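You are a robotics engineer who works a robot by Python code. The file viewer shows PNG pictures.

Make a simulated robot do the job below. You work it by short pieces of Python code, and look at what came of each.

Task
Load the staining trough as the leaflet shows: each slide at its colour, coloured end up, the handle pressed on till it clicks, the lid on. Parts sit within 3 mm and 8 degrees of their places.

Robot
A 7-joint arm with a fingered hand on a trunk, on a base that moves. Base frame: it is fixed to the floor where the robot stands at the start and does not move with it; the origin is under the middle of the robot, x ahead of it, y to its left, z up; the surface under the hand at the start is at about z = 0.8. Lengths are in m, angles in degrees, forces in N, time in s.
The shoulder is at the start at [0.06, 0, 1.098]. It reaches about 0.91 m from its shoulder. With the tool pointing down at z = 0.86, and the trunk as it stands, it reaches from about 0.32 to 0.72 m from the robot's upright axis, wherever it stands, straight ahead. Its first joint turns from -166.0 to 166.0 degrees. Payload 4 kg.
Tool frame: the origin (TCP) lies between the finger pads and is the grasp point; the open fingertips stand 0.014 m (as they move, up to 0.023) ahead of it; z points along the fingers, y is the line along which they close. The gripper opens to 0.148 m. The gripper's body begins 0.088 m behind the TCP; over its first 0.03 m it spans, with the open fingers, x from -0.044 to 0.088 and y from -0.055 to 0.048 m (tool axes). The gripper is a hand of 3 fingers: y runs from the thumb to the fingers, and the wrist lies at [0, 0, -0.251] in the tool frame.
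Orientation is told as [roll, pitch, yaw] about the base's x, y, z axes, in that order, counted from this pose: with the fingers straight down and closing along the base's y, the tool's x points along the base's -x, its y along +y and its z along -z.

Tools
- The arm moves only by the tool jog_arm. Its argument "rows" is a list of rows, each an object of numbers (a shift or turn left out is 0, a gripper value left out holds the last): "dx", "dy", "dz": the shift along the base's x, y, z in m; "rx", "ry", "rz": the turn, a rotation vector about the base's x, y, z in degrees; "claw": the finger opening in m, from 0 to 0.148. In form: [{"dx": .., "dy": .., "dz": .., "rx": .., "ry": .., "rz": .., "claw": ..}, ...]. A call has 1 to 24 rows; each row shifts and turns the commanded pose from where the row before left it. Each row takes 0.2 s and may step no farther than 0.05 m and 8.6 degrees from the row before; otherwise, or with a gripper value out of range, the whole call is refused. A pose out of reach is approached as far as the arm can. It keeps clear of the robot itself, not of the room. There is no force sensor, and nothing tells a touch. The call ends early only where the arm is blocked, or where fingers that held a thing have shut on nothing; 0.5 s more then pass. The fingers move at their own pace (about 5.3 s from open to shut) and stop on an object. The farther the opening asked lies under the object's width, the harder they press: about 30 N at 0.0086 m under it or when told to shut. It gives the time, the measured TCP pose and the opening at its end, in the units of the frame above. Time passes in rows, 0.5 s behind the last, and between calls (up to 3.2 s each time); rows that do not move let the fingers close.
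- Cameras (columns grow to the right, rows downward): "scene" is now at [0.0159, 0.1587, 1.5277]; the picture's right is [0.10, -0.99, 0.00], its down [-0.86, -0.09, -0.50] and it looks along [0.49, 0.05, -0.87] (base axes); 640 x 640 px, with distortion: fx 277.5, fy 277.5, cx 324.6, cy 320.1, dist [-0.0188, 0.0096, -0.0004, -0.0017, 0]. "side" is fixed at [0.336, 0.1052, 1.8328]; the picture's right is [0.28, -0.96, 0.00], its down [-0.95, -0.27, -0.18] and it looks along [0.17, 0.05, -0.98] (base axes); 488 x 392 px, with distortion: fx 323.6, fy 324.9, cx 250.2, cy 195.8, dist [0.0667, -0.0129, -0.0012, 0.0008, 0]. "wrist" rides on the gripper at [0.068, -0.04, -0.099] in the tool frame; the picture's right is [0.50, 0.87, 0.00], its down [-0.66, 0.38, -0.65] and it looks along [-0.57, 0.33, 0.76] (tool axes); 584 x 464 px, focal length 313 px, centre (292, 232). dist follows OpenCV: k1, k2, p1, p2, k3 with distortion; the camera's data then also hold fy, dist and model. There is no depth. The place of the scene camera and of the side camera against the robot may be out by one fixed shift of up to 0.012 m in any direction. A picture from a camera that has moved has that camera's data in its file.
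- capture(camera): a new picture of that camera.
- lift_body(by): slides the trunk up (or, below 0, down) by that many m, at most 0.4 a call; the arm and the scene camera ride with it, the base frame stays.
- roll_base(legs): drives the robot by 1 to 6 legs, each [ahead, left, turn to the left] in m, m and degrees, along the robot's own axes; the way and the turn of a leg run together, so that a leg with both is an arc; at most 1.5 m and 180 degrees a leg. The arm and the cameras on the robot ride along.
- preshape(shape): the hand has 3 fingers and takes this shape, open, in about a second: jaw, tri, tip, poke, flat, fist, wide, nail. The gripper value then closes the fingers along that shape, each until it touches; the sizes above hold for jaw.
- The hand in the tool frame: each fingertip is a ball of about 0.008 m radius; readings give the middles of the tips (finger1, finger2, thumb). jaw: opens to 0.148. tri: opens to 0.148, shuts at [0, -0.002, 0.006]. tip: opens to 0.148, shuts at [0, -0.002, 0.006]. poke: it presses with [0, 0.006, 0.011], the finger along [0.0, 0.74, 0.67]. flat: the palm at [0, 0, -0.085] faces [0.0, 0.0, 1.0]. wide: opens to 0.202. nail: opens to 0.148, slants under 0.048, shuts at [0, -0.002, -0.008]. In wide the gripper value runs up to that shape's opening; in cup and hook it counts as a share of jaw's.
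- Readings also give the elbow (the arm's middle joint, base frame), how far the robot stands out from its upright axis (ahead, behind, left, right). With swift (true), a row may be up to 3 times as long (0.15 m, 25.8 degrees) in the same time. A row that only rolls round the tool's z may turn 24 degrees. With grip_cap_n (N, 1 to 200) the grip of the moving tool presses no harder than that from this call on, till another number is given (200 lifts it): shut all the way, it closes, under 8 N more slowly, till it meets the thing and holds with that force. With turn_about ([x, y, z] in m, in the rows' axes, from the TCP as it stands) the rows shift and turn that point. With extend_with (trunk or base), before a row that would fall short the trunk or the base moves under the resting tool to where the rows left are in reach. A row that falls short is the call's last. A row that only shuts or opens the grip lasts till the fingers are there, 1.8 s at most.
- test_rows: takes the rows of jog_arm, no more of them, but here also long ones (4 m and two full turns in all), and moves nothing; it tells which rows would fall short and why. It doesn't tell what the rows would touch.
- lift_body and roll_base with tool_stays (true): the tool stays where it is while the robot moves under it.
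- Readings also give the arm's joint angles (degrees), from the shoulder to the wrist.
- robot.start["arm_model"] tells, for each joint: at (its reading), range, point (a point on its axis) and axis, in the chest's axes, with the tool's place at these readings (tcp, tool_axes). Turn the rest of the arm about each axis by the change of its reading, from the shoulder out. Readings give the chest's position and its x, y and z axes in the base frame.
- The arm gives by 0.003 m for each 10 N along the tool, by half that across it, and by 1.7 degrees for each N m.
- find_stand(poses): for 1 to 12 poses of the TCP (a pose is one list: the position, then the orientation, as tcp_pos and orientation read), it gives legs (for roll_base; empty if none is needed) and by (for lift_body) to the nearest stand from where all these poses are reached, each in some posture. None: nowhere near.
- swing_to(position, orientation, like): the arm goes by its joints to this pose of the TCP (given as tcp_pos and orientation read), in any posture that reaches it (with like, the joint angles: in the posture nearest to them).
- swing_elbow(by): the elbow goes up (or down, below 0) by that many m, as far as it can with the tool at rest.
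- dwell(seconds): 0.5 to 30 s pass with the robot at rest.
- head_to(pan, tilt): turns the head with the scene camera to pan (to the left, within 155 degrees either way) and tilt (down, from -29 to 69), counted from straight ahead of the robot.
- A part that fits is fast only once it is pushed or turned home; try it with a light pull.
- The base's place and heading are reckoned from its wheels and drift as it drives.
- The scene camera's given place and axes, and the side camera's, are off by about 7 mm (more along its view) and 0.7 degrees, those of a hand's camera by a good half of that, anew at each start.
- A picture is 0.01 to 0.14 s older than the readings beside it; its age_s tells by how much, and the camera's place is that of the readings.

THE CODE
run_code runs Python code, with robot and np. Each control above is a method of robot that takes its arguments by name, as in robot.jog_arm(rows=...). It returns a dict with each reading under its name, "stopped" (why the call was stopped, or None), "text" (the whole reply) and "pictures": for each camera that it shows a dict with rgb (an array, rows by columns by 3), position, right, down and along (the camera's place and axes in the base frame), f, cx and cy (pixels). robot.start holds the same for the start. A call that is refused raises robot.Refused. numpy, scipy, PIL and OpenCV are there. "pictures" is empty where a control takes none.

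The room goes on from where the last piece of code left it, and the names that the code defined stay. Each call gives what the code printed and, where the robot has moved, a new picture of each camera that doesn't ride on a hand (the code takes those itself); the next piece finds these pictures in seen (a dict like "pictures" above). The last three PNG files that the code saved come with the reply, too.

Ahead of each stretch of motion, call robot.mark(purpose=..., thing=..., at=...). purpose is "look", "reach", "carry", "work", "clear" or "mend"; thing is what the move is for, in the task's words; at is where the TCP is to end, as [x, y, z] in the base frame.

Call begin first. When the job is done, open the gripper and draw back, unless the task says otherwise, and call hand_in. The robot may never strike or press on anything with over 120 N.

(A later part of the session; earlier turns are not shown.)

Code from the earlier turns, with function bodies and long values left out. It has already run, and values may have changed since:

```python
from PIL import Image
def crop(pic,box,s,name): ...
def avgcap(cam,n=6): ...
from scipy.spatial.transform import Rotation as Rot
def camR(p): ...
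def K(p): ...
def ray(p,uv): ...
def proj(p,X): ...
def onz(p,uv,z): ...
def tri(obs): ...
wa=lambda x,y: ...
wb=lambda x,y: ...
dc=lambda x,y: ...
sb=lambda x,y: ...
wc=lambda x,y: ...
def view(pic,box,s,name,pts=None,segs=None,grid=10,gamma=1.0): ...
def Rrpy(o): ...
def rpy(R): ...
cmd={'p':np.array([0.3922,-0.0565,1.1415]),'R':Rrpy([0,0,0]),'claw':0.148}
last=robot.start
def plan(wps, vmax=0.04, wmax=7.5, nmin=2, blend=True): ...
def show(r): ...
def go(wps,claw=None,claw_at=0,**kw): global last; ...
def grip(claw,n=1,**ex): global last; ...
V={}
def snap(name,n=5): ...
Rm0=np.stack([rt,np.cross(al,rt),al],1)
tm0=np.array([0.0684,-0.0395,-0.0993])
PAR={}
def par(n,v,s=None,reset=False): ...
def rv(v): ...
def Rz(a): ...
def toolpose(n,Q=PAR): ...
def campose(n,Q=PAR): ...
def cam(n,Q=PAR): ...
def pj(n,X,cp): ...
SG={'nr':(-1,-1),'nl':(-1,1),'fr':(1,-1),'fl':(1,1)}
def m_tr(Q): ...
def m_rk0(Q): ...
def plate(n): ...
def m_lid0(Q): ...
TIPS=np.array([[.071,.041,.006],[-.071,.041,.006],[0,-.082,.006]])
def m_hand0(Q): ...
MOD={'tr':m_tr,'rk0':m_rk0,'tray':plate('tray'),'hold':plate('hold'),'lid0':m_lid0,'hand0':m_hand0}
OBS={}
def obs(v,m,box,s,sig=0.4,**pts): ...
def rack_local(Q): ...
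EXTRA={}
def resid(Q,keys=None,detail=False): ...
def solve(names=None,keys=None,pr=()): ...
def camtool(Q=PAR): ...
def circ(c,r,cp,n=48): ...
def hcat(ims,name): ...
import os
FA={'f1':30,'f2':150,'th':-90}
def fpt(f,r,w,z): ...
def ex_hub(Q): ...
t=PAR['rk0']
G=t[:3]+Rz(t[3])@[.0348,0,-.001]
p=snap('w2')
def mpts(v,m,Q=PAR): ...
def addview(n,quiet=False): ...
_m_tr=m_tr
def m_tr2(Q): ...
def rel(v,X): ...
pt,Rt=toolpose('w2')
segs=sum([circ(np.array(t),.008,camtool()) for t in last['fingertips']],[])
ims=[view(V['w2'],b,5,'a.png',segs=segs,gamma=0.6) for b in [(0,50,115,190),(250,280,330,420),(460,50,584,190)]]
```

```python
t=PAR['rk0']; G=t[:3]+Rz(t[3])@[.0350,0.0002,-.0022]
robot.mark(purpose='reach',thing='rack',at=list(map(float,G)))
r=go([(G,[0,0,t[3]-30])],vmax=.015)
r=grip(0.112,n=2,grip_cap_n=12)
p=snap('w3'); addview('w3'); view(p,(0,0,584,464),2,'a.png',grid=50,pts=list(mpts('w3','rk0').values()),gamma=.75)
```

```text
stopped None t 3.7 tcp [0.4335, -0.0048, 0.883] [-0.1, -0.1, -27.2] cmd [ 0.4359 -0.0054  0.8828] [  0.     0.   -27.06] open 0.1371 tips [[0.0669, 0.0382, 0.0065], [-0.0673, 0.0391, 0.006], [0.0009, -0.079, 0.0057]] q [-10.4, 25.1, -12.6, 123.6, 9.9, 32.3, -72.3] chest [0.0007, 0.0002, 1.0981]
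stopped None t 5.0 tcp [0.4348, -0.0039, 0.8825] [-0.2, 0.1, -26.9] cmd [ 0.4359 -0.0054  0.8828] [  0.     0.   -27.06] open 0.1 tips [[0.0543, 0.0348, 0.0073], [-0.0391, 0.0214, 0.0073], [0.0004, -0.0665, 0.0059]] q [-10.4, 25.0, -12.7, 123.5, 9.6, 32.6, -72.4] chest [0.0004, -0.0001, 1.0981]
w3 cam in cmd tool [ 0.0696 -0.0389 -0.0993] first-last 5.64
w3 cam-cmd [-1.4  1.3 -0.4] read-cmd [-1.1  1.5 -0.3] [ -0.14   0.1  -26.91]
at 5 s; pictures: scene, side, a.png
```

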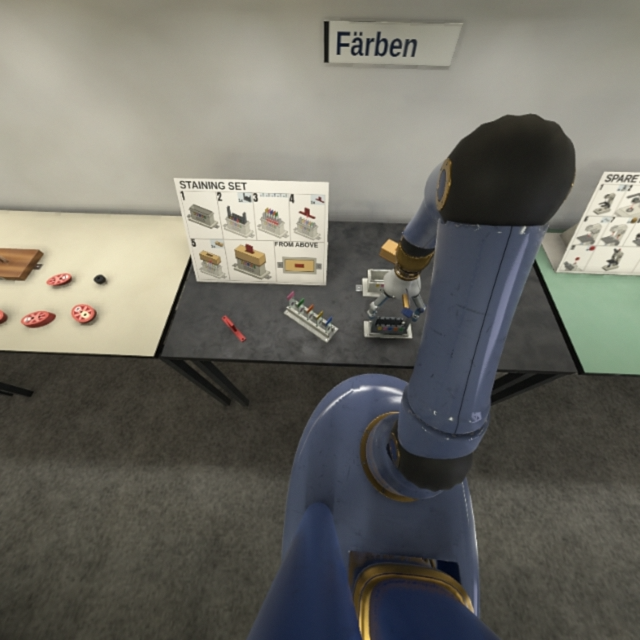

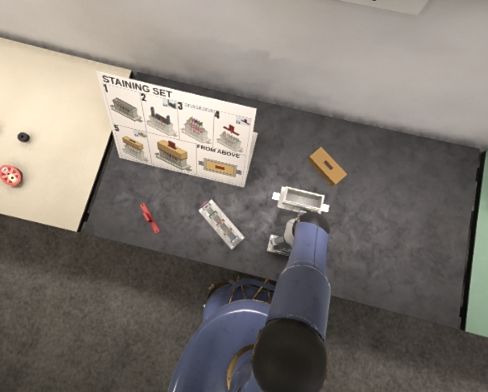

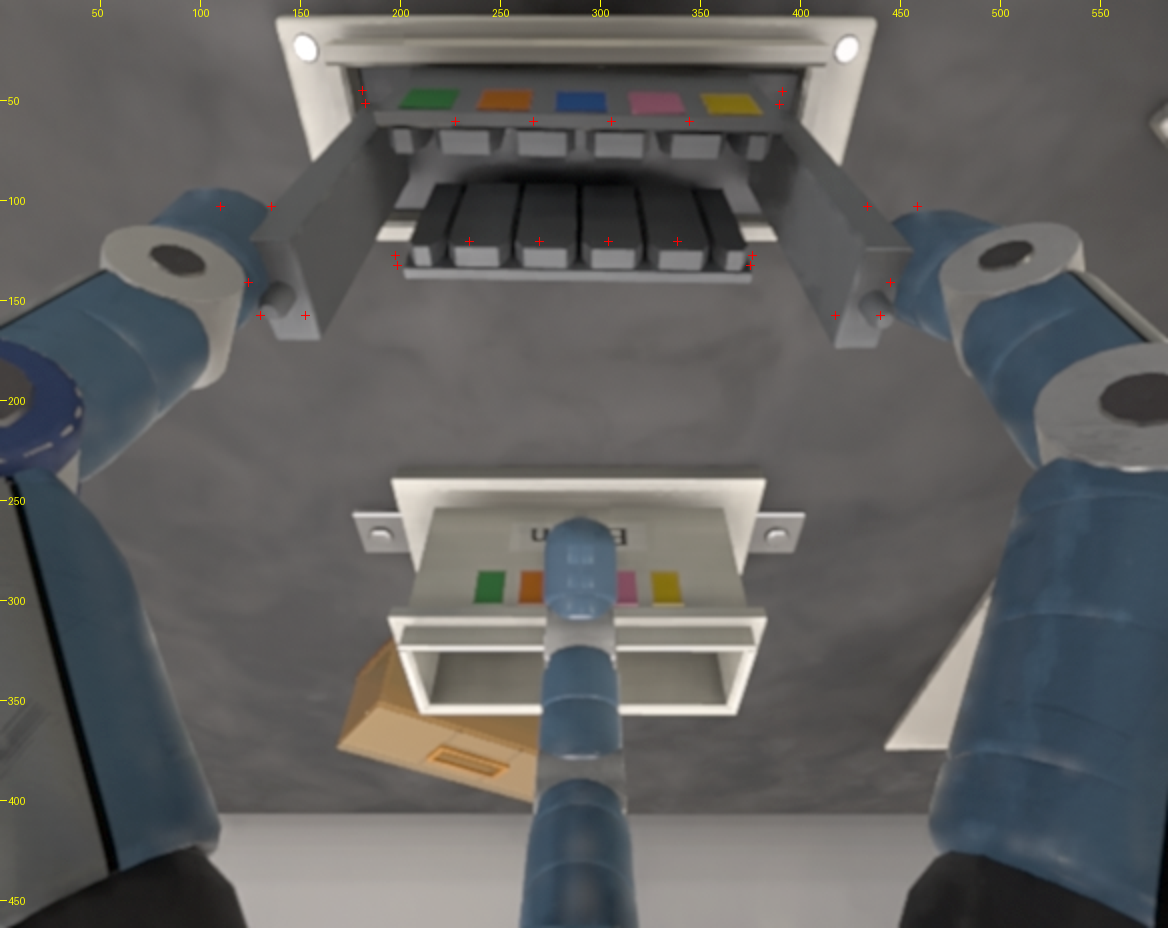

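```python
p=snap('w3'); addview('w3'); view(p,(0,0,584,464),2,'a.png',grid=50,gamma=.75)
view(p,(105,5,295,185),7,'b.png',gamma=.7); view(p,(285,5,475,185),7,'c.png',gamma=.7)
```

```text
w3 cam in cmd tool [ 0.0696 -0.0389 -0.0993] first-last 2.17
w3 cam-cmd [-1.4  1.3 -0.4] read-cmd [-1.1  1.5 -0.3] [ -0.14   0.1  -26.91]
at 5 s; pictures: a.png, b.png, c.png
```

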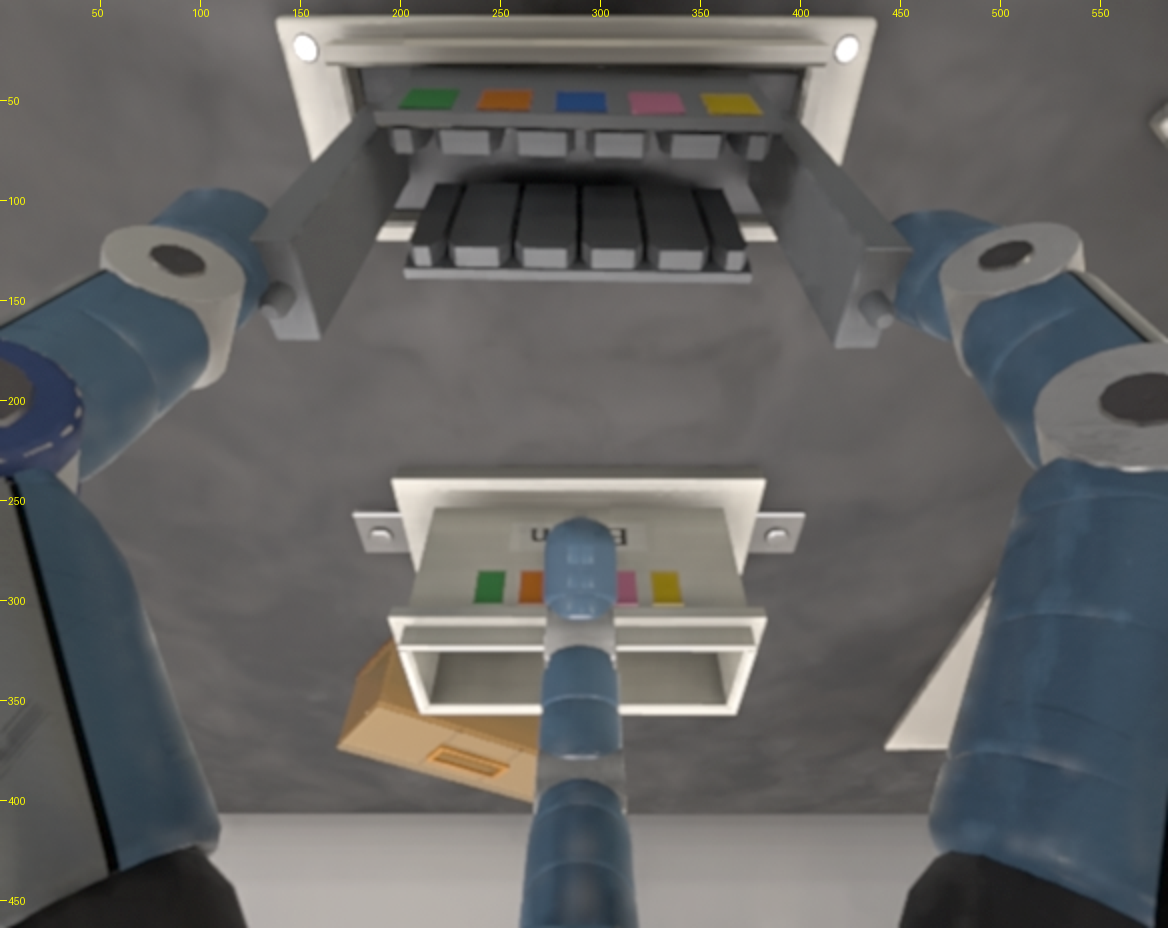

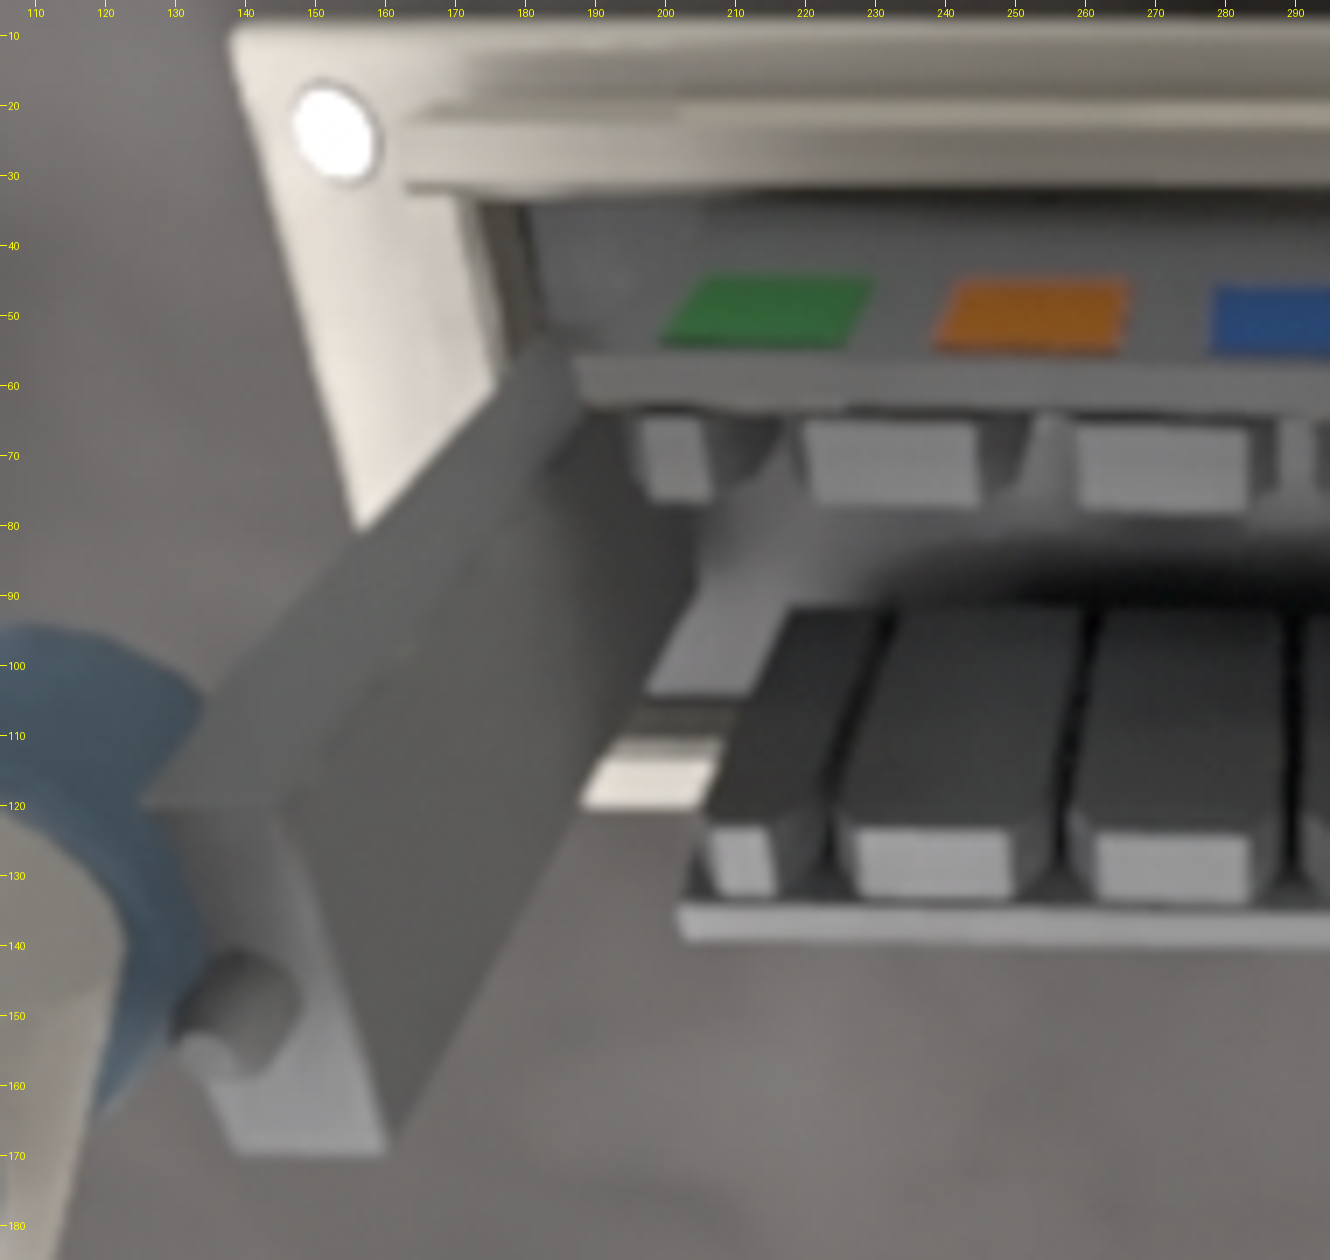

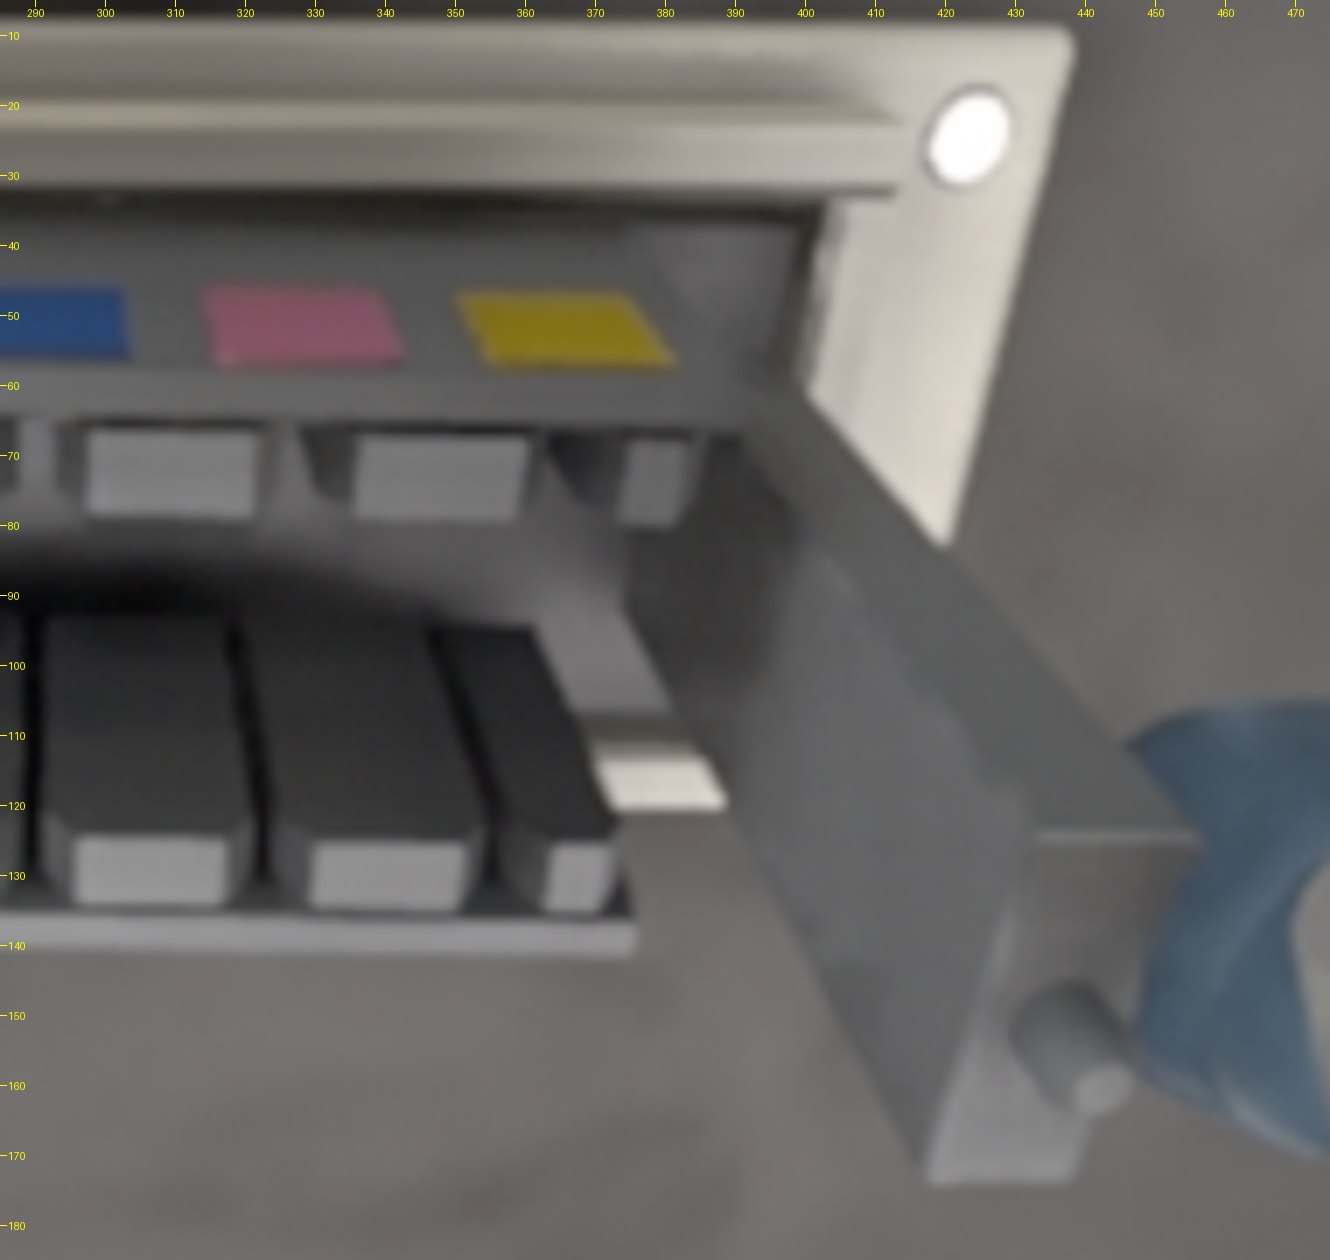

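```python
def rack6(n,init):
    par(n,init,reset=True)
    def f(Q): t=Q[n]; return rack_local(Q),t[:3],Rz(t[5])@rv([t[3],t[4],0])
    MOD[n]=f
t=PAR['rk0']; rack6('rk3',[t[0]+.005,t[1],t[2],0,4,3])
obs('w3','rk3',(105,5),7,0.3,ponr=(138,803),pinr_=(275,810,.8),pifr=(386,1156),pofr=(238,1154),PINr=(205,1055,.6),wonr=(574,354),winr=(584,403),wifr=(677,903),wofr=(684,939),tn0=(894,464),tn1=(1164,469),tf0=(933,863),tf1=(1173,868))
obs('w3','rk3',(285,5),7,0.3,pinl_=(1035,833),ponl=(1202,836),pofl=(1072,1182),pifl=(926,1184),PINl=(1103,1089),wifl=(637,921),wofl=(633,956),tn2=(171,474),tn3=(440,479),tf2=(151,872),tf3=(388,877))
obs('w3','tray',(105,5),7,0.3,snr=(334,135),nr=(226,28,.6)); obs('w3','tray',(285,5),7,0.3,snl=(969,138),nl=(1079,27,.6))
obs('w3','tr',(0,0),2,0.5,bnr=(391,478),bnl=(766,479),sr=(380.5,536),sl=(777,537),c0=(490,587),c4=(666,587.5),lnr=(388,617),lnl=(767,617.5),ofr=(420,714),ofl=(737,715))
solve(names=['w3','rk3'],keys=[k for k in OBS if k[0]=='w3'],pr='all')
print(rel('w3',PAR['rk3'][:3]), toolpose('w3')[0])
robot.mark(purpose='carry',thing='rack',at=[0.582,0.002,0.886])
r=go([(cmd['p']+[-.001,0,.012],None,.008),(cmd['p']+[0,0,.03],None,.015)])
p=snap('w4'); addview('w4'); view(p,(0,0,584,464),2,'a.png',grid=50,gamma=.75)
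view(p,(105,5,295,185),7,'b.png',gamma=.7); view(p,(285,5,475,185),7,'c.png',gamma=.7)
```

```text
w3 [-0.0019 -0.0004  0.0005 -0.0598  0.1106  0.0303] +- [0.0001 0.0002 0.0002 0.0822 0.0864 0.046 ]
rk3 [ 0.4045 -0.0061  0.8854 -0.3105  2.2162  2.0094] +- [0.0002 0.0002 0.0002 0.1493 0.1143 0.0828]
cost 61.9 82
[ 0.0254 -0.0139 -0.0022] [ 0.4334 -0.0052  0.8831]
stopped None t 6.3 tcp [0.4346, -0.007, 0.9129] [-0.1, -0.1, -27.2] cmd [ 0.4359 -0.0054  0.9128] [  0.     0.   -27.06] open 0.1039 tips [[0.0527, 0.0359, 0.0062], [-0.0412, 0.024, 0.0073], [-0.0002, -0.065, 0.0058]] q [-11.1, 21.0, -13.7, 122.8, 8.0, 37.0, -70.9] chest [0.0006, 0.0002, 1.0981]
w4 cam in cmd tool [ 0.0688 -0.0395 -0.0977] first-last 2.03
w4 cam-cmd [-0.4 -0.1 -1.6] read-cmd [-1.3 -1.6  0.1] [ -0.06  -0.04 -27.15]
at 6 s; pictures: scene, side, a.png, b.png, c.png
```

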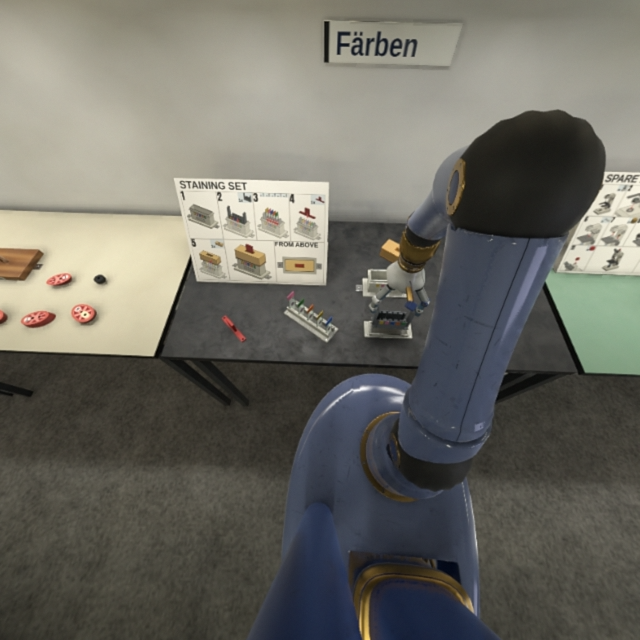

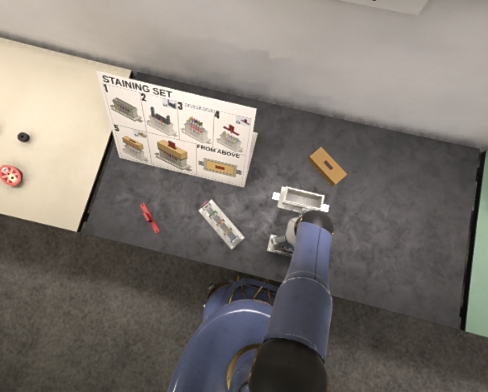

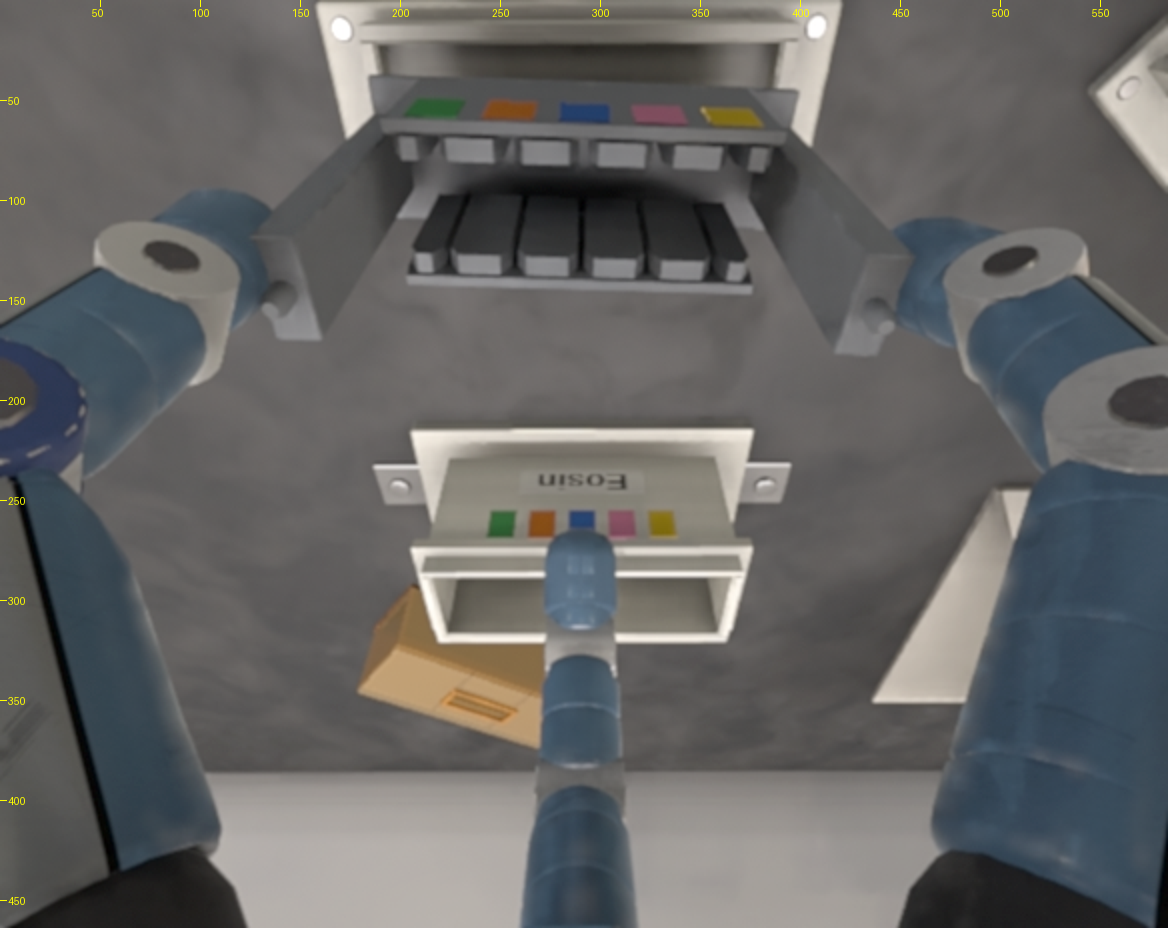

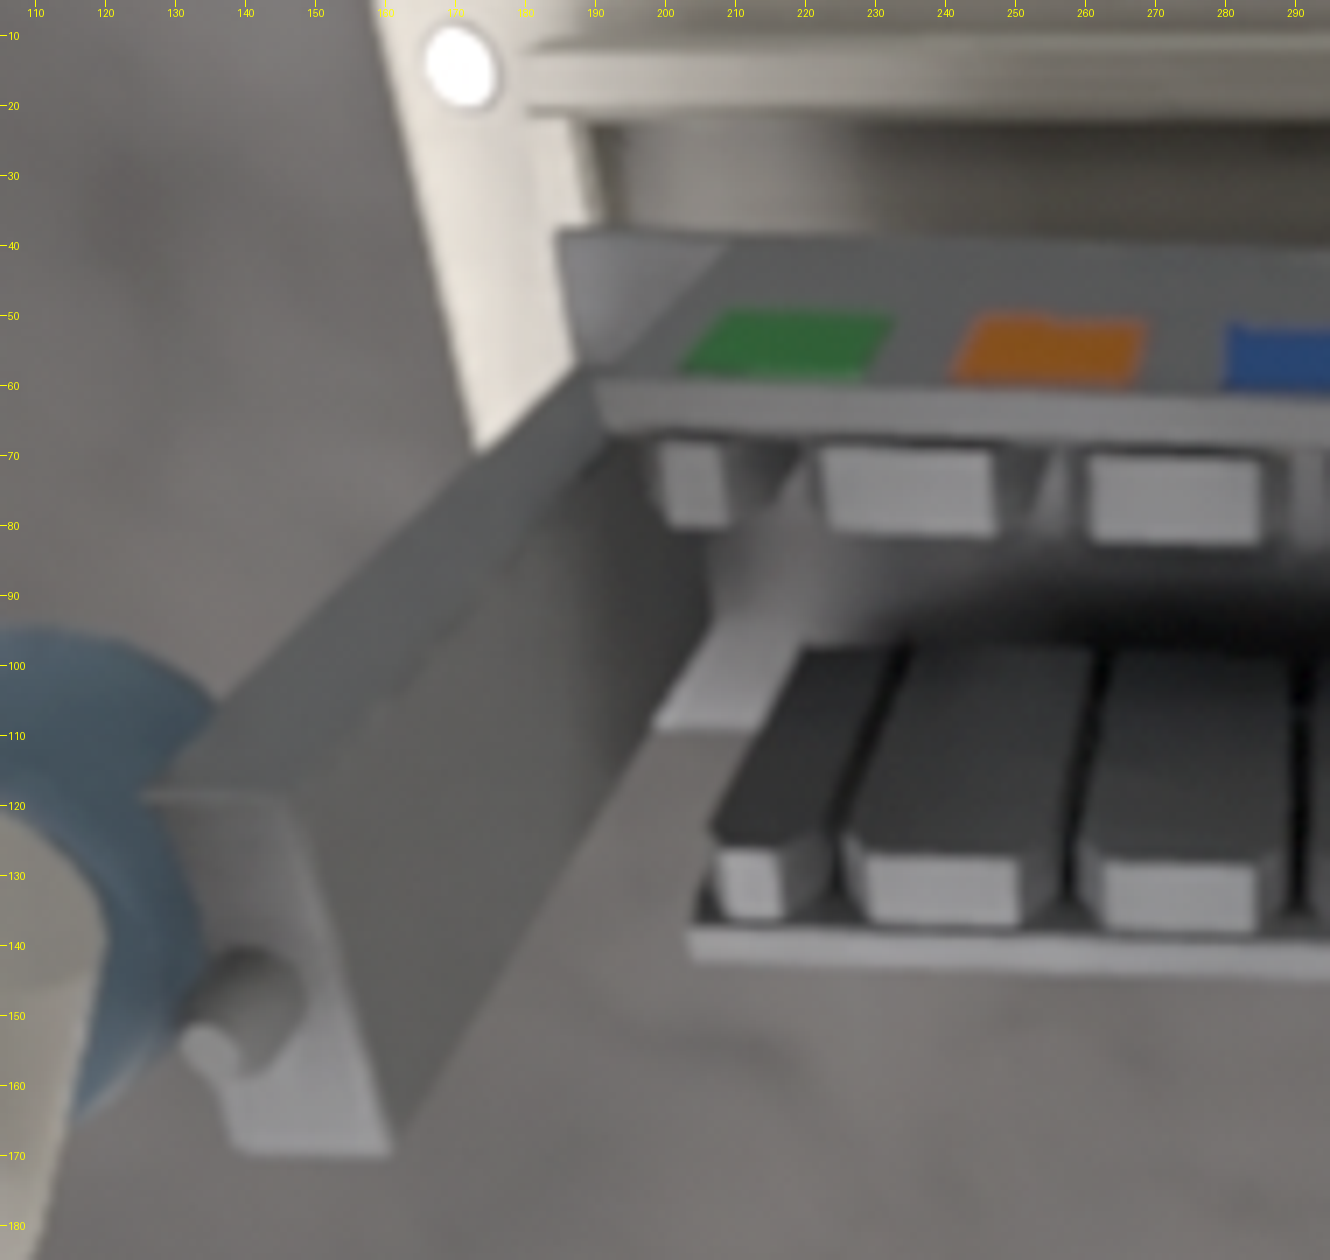

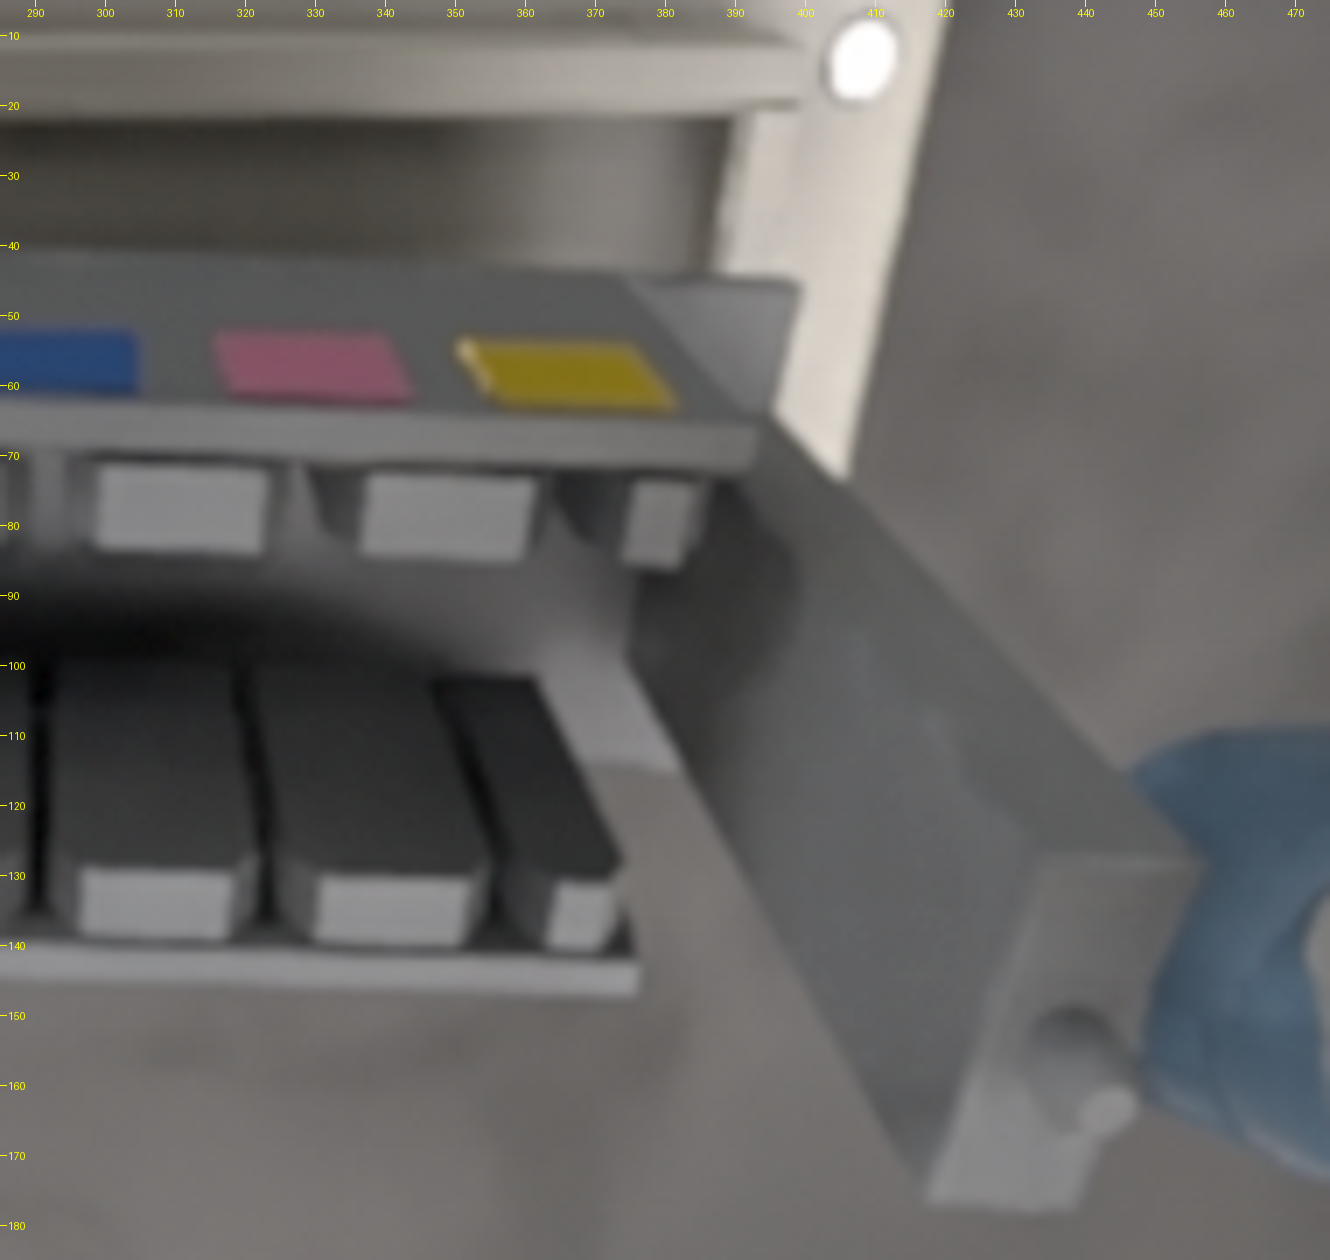

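```python
import time
par('rk_floor',[.0169,.0516,-.079],[.001,.001,.003])
_rl=rack_local
def rack_local(Q):
    d=_rl(Q); f=Q['rk_floor']
    for k,(a,c) in SG.items(): d['f'+k]=[a*f[0],c*f[1],f[2]]
    return d
rack6('rk4',PAR['rk3']+[0,0,.03,0,0,0])
obs('w4','rk4',(105,5),7,0.3,ponr=(139,792),pinr_=(288,797,.5),pifr=(394,1158),pofr=(240,1152),PINr=(211,1051,.5),wonr=(594,380),winr=(606,431),wifr=(686,927),wofr=(694,961),tn0=(909,491),tn1=(1175,501),tf0=(942,889),tf1=(1180,897),fnr=(555,233,.5))
obs('w4','rk4',(285,5),7,0.3,pinl_=(1042,856),ponl=(1210,862),pofl=(1074,1211),pifl=(924,1206),PINl=(1108,1111),wonl=(758,428),winl=(748,469),wifl=(640,961),wofl=(636,996),tn2=(182,508),tn3=(447,518),tf2=(157,904),tf3=(393,911),fnl=(804,287,.5))
obs('w4','tray',(105,5),7,0.3,snr=(460,66)); obs('w4','tray',(285,5),7,0.3,snl=(863,59))
obs('w4','tr',(0,0),2,0.5,bnr=(411,430),bnl=(753,429),sr=(399.5,487),sl=(765,485),c0=(502,524),c4=(662,523),lnr=(411,547),lnl=(753,546),ofr=(438,642),ofl=(727,641.5))
solve(pr=['mount','tr','tr_rim','rk4','rk_floor','rk_post','rk_wall','w3','w4','tray_d'])
def inhand(v,m):
    pt,Rt=toolpose(v); d,t,R=MOD[m](PAR); return Rt.T@(t-pt),Rt.T@R
def tool_for(ih,t,R): Rt=R@ih[1].T; return np.array(t)-Rt@ih[0],Rt
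ih=inhand('w4','rk4'); T=PAR['tr']
pg,Rg=tool_for(ih,[T[0],T[1],PAR['tr_rim'][4]+.083+.008],Rz(T[2])); print(pg,rpy(Rg))
```

```text
mount [-0.003   0.0031  0.002   0.1547  0.006   0.1484] +- [0.0012 0.0007 0.0019 0.1112 0.0933 0.0756]
tr [0.5514 0.0003 2.9566] +- [0.0015 0.0004 0.1192]
tr_rim [0.0211 0.0563 0.0174 0.0528 0.8684] +- [0.0002 0.0002 0.0002 0.0002 0.002 ]
rk_post [0.0088 0.0442 0.0516] +- [0.     0.0002 0.0002]
rk_wall [ 0.0147  0.017   0.0394 -0.04  ] +- [0.0001 0.0001 0.0002 0.0003]
tray_d [0.0261 0.0702 0.8026 0.0203 0.0642 0.804 ] +- [0.0002 0.0003 0.0022 0.0002 0.0003 0.0022]
w3 [-0.0014 -0.0003  0.0004 -0.0521  0.0875  0.0229] +- [0.0004 0.0003 0.0004 0.0849 0.0935 0.0618]
w4 [-0.0007 -0.     -0.0006  0.0202  0.0388 -0.011 ] +- [0.0004 0.0003 0.0004 0.0847 0.0888 0.0632]
rk_floor [ 0.0174  0.0519 -0.0788] +- [0.0004 0.0006 0.0021]
rk4 [ 0.4063 -0.0063  0.9143  0.1642  0.0193  1.0549] +- [0.0014 0.0004 0.002  0.1354 0.141  0.1261]
cost 215.3 647
[0.5799 0.0017 0.957 ] [ -0.1951  -0.089  -25.2612]
at 6 s; pictures: none, as the robot has not moved
```

```python
robot.mark(purpose='carry',thing='rack',at=[0.580,0.002,0.887])
r=go([([.448,-.005,.944],[0,0,-26.8]),([.485,-.003,.966],[0,0,-26.3]),([.545,0,.968],Rg),(pg+[.0008,0,0],Rg)],vmax=.022)
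p=snap('w5'); addview('w5'); view(p,(0,0,584,464),2,'a.png',grid=50,gamma=.75)
view(p,(105,5,295,185),7,'b.png',gamma=.7); view(p,(285,5,475,185),7,'c.png',gamma=.7)
```

```text
stopped None t 8.6 tcp [0.5802, 0.0011, 0.9563] [0.0, -0.1, -25.4] cmd [0.5807 0.0017 0.957 ] [ -0.2   -0.09 -25.26] open 0.1124 tips [[0.0556, 0.0322, 0.0061], [-0.0554, 0.0321, 0.0064], [-0.0001, -0.064, 0.0067]] q [-9.5, 36.6, -13.8, 86.5, 9.6, 58.0, -71.4] chest [0.0006, 0.0002, 1.098]
w5 cam in cmd tool [ 0.0668 -0.0423 -0.0984] first-last 6.04
w5 cam-cmd [ 0.2 -3.1 -0.9] read-cmd [-0.5 -0.6 -0.7] [ -0.07  -0.05 -25.36]
at 9 s; pictures: scene, side, a.png, b.png, c.png
```

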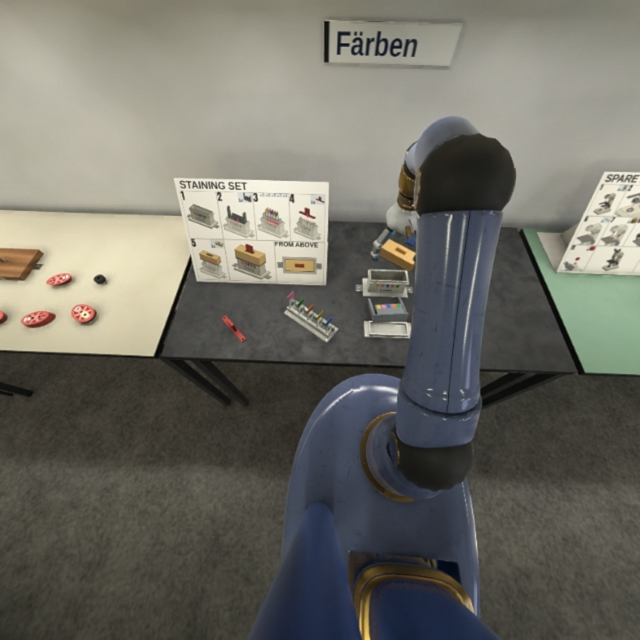

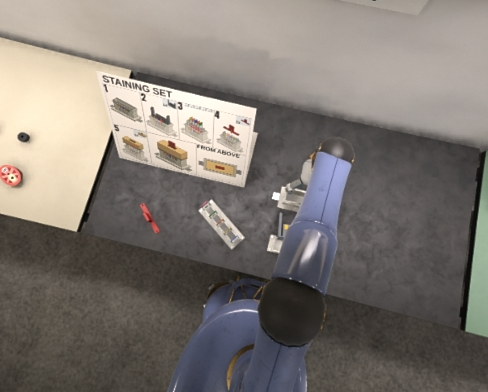

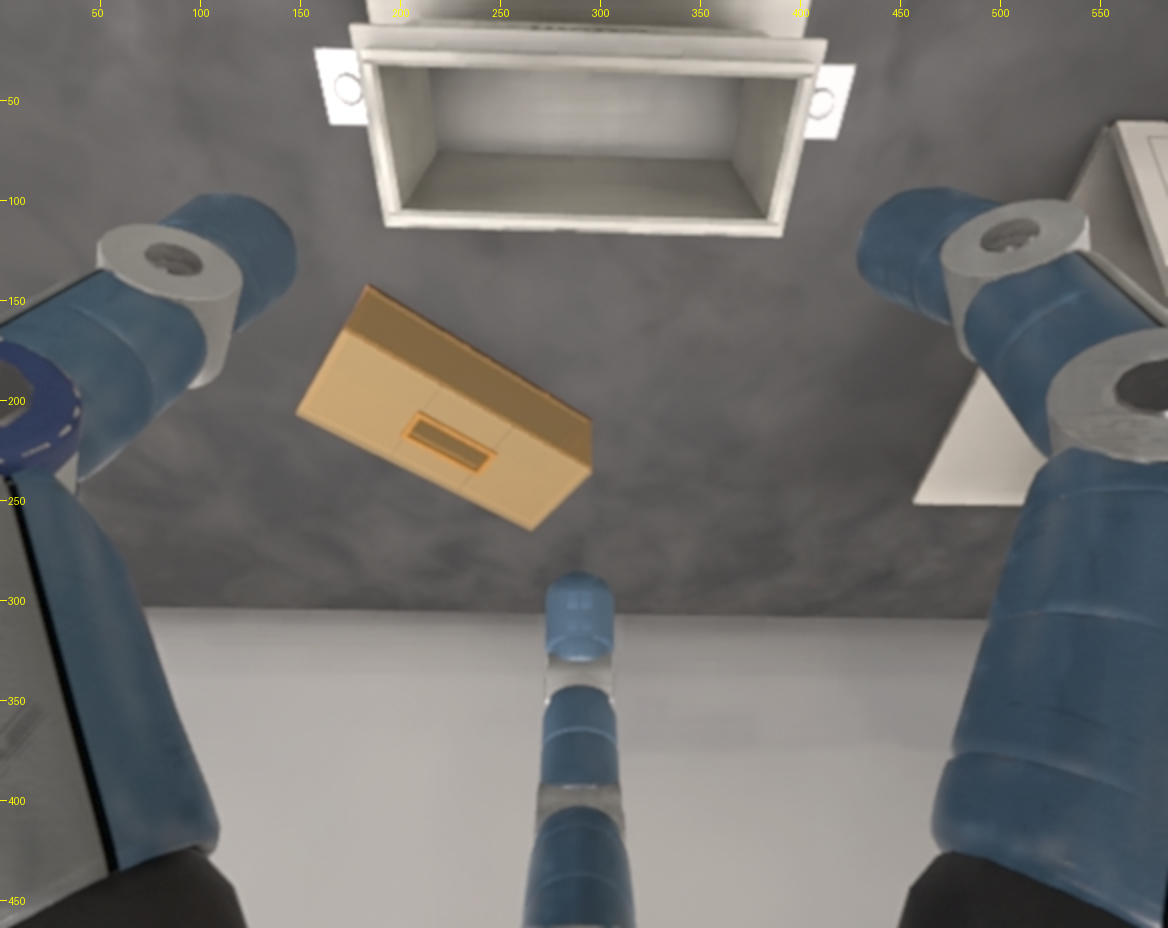

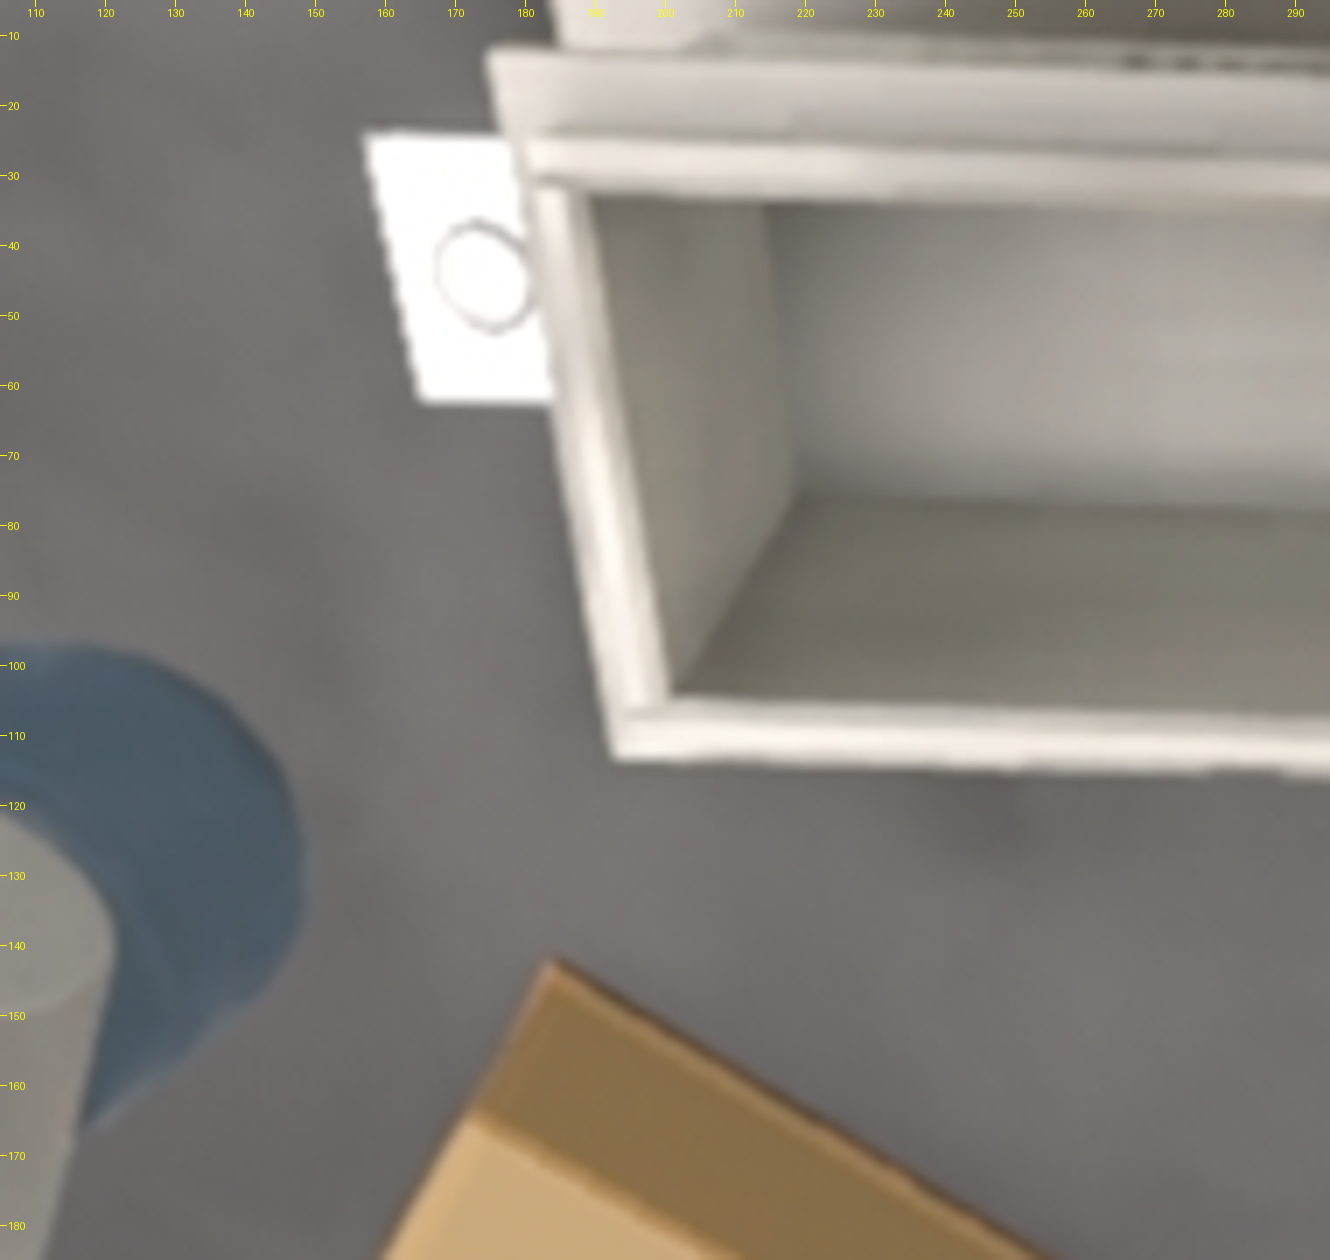

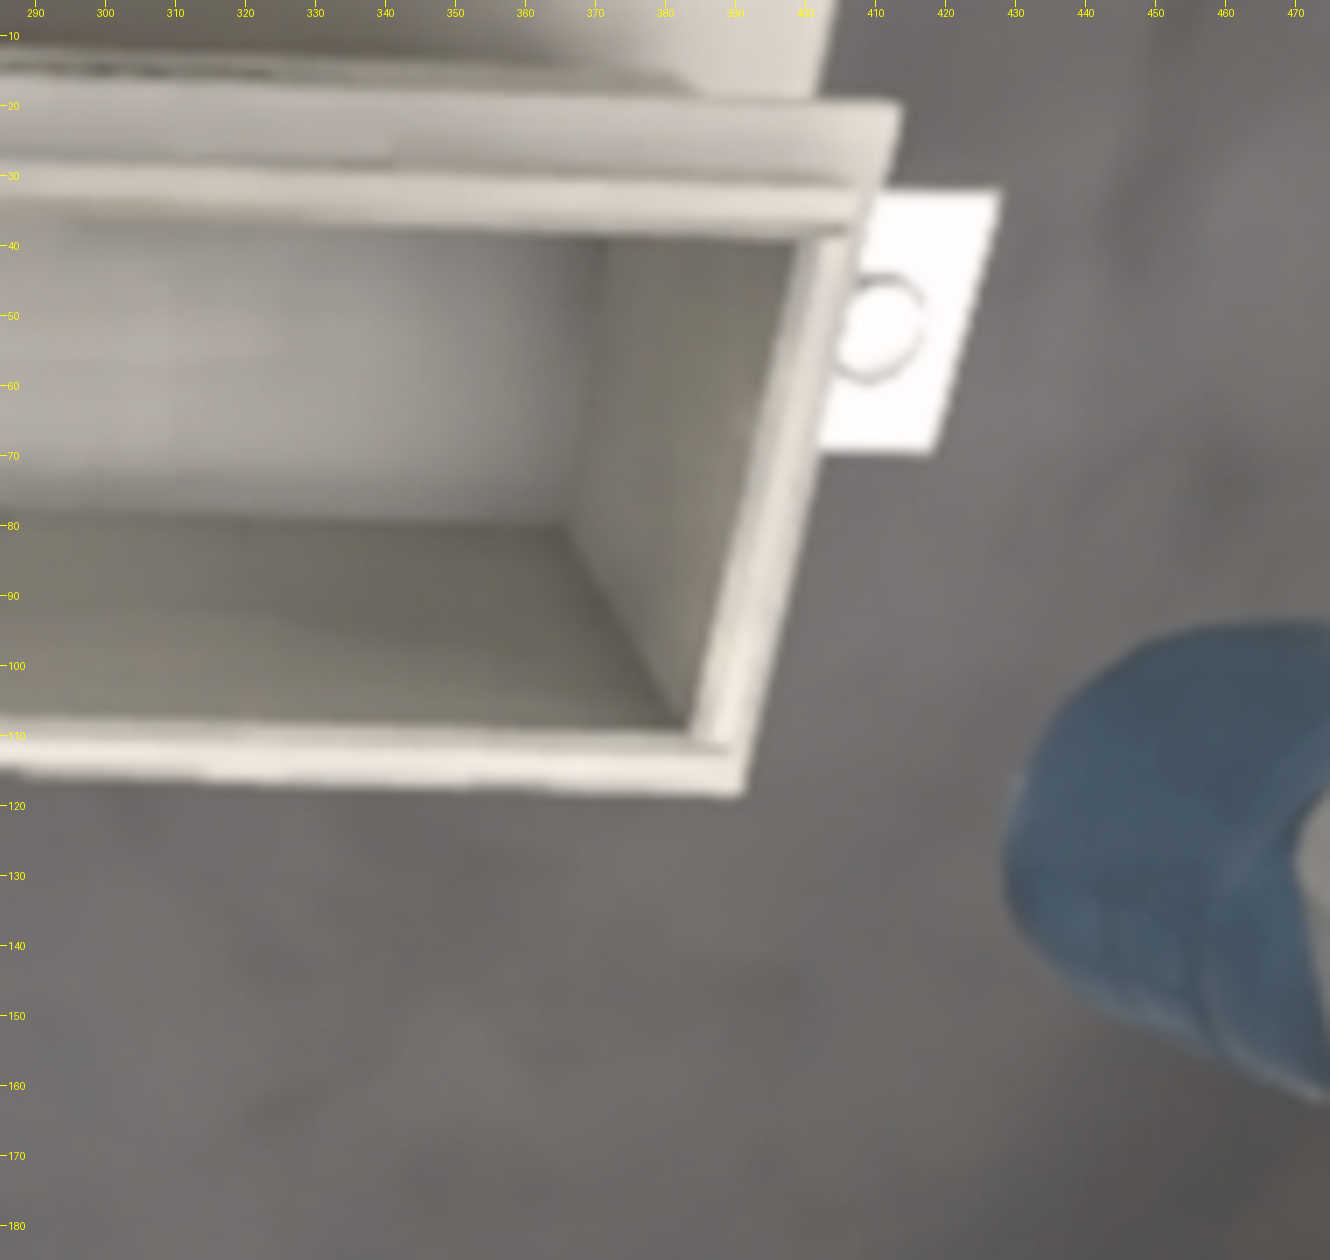

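```python
def fixed(name,camn):
    p=avgcap(camn,3); p['err']={'scene':'S0','side':'D0'}[camn]; V[name]=p; return p
view(fixed('S5','scene'),(350,260,425,345),12,'a.png',gamma=.8); view(fixed('D5','side'),(255,180,320,265),11,'b.png',gamma=.8)
print(last['text'])
```

```text
scene noise 0.56042028335428
side noise 0.5838961350642885
time_s: 8.6
tcp_pos: [0.5802, 0.0011, 0.9563]
orientation: [0.0, -0.1, -25.4]
opening: 0.1124
shape: jaw
fingertips: [[0.0556, 0.0322, 0.0061], [-0.0554, 0.0321, 0.0064], [-0.0001, -0.064, 0.0067]]
joint angles: [-9.5, 36.6, -13.8, 86.5, 9.6, 58.0, -71.4]
elbow: [0.2824, 0.0264, 1.3489]
joints allow a turn about the tool's z of: [280.0, -140.0]
trunk travel left (down, up): [-0.533, 0.057]
robot x, y, heading: [-0.0031, 0.0011, -0.3]
stands out: [0.662, 0.285, 0.335, 0.261]
chest position: [0.0006, 0.0002, 1.098]
chest axes: [[1.0, 0.0, -0.0001], [0.0, 1.0, -0.0001], [0.0001, 0.0001, 1.0]]
head pan, tilt: [5.8, 60.3]
at 9 s; pictures: a.png, b.png
```

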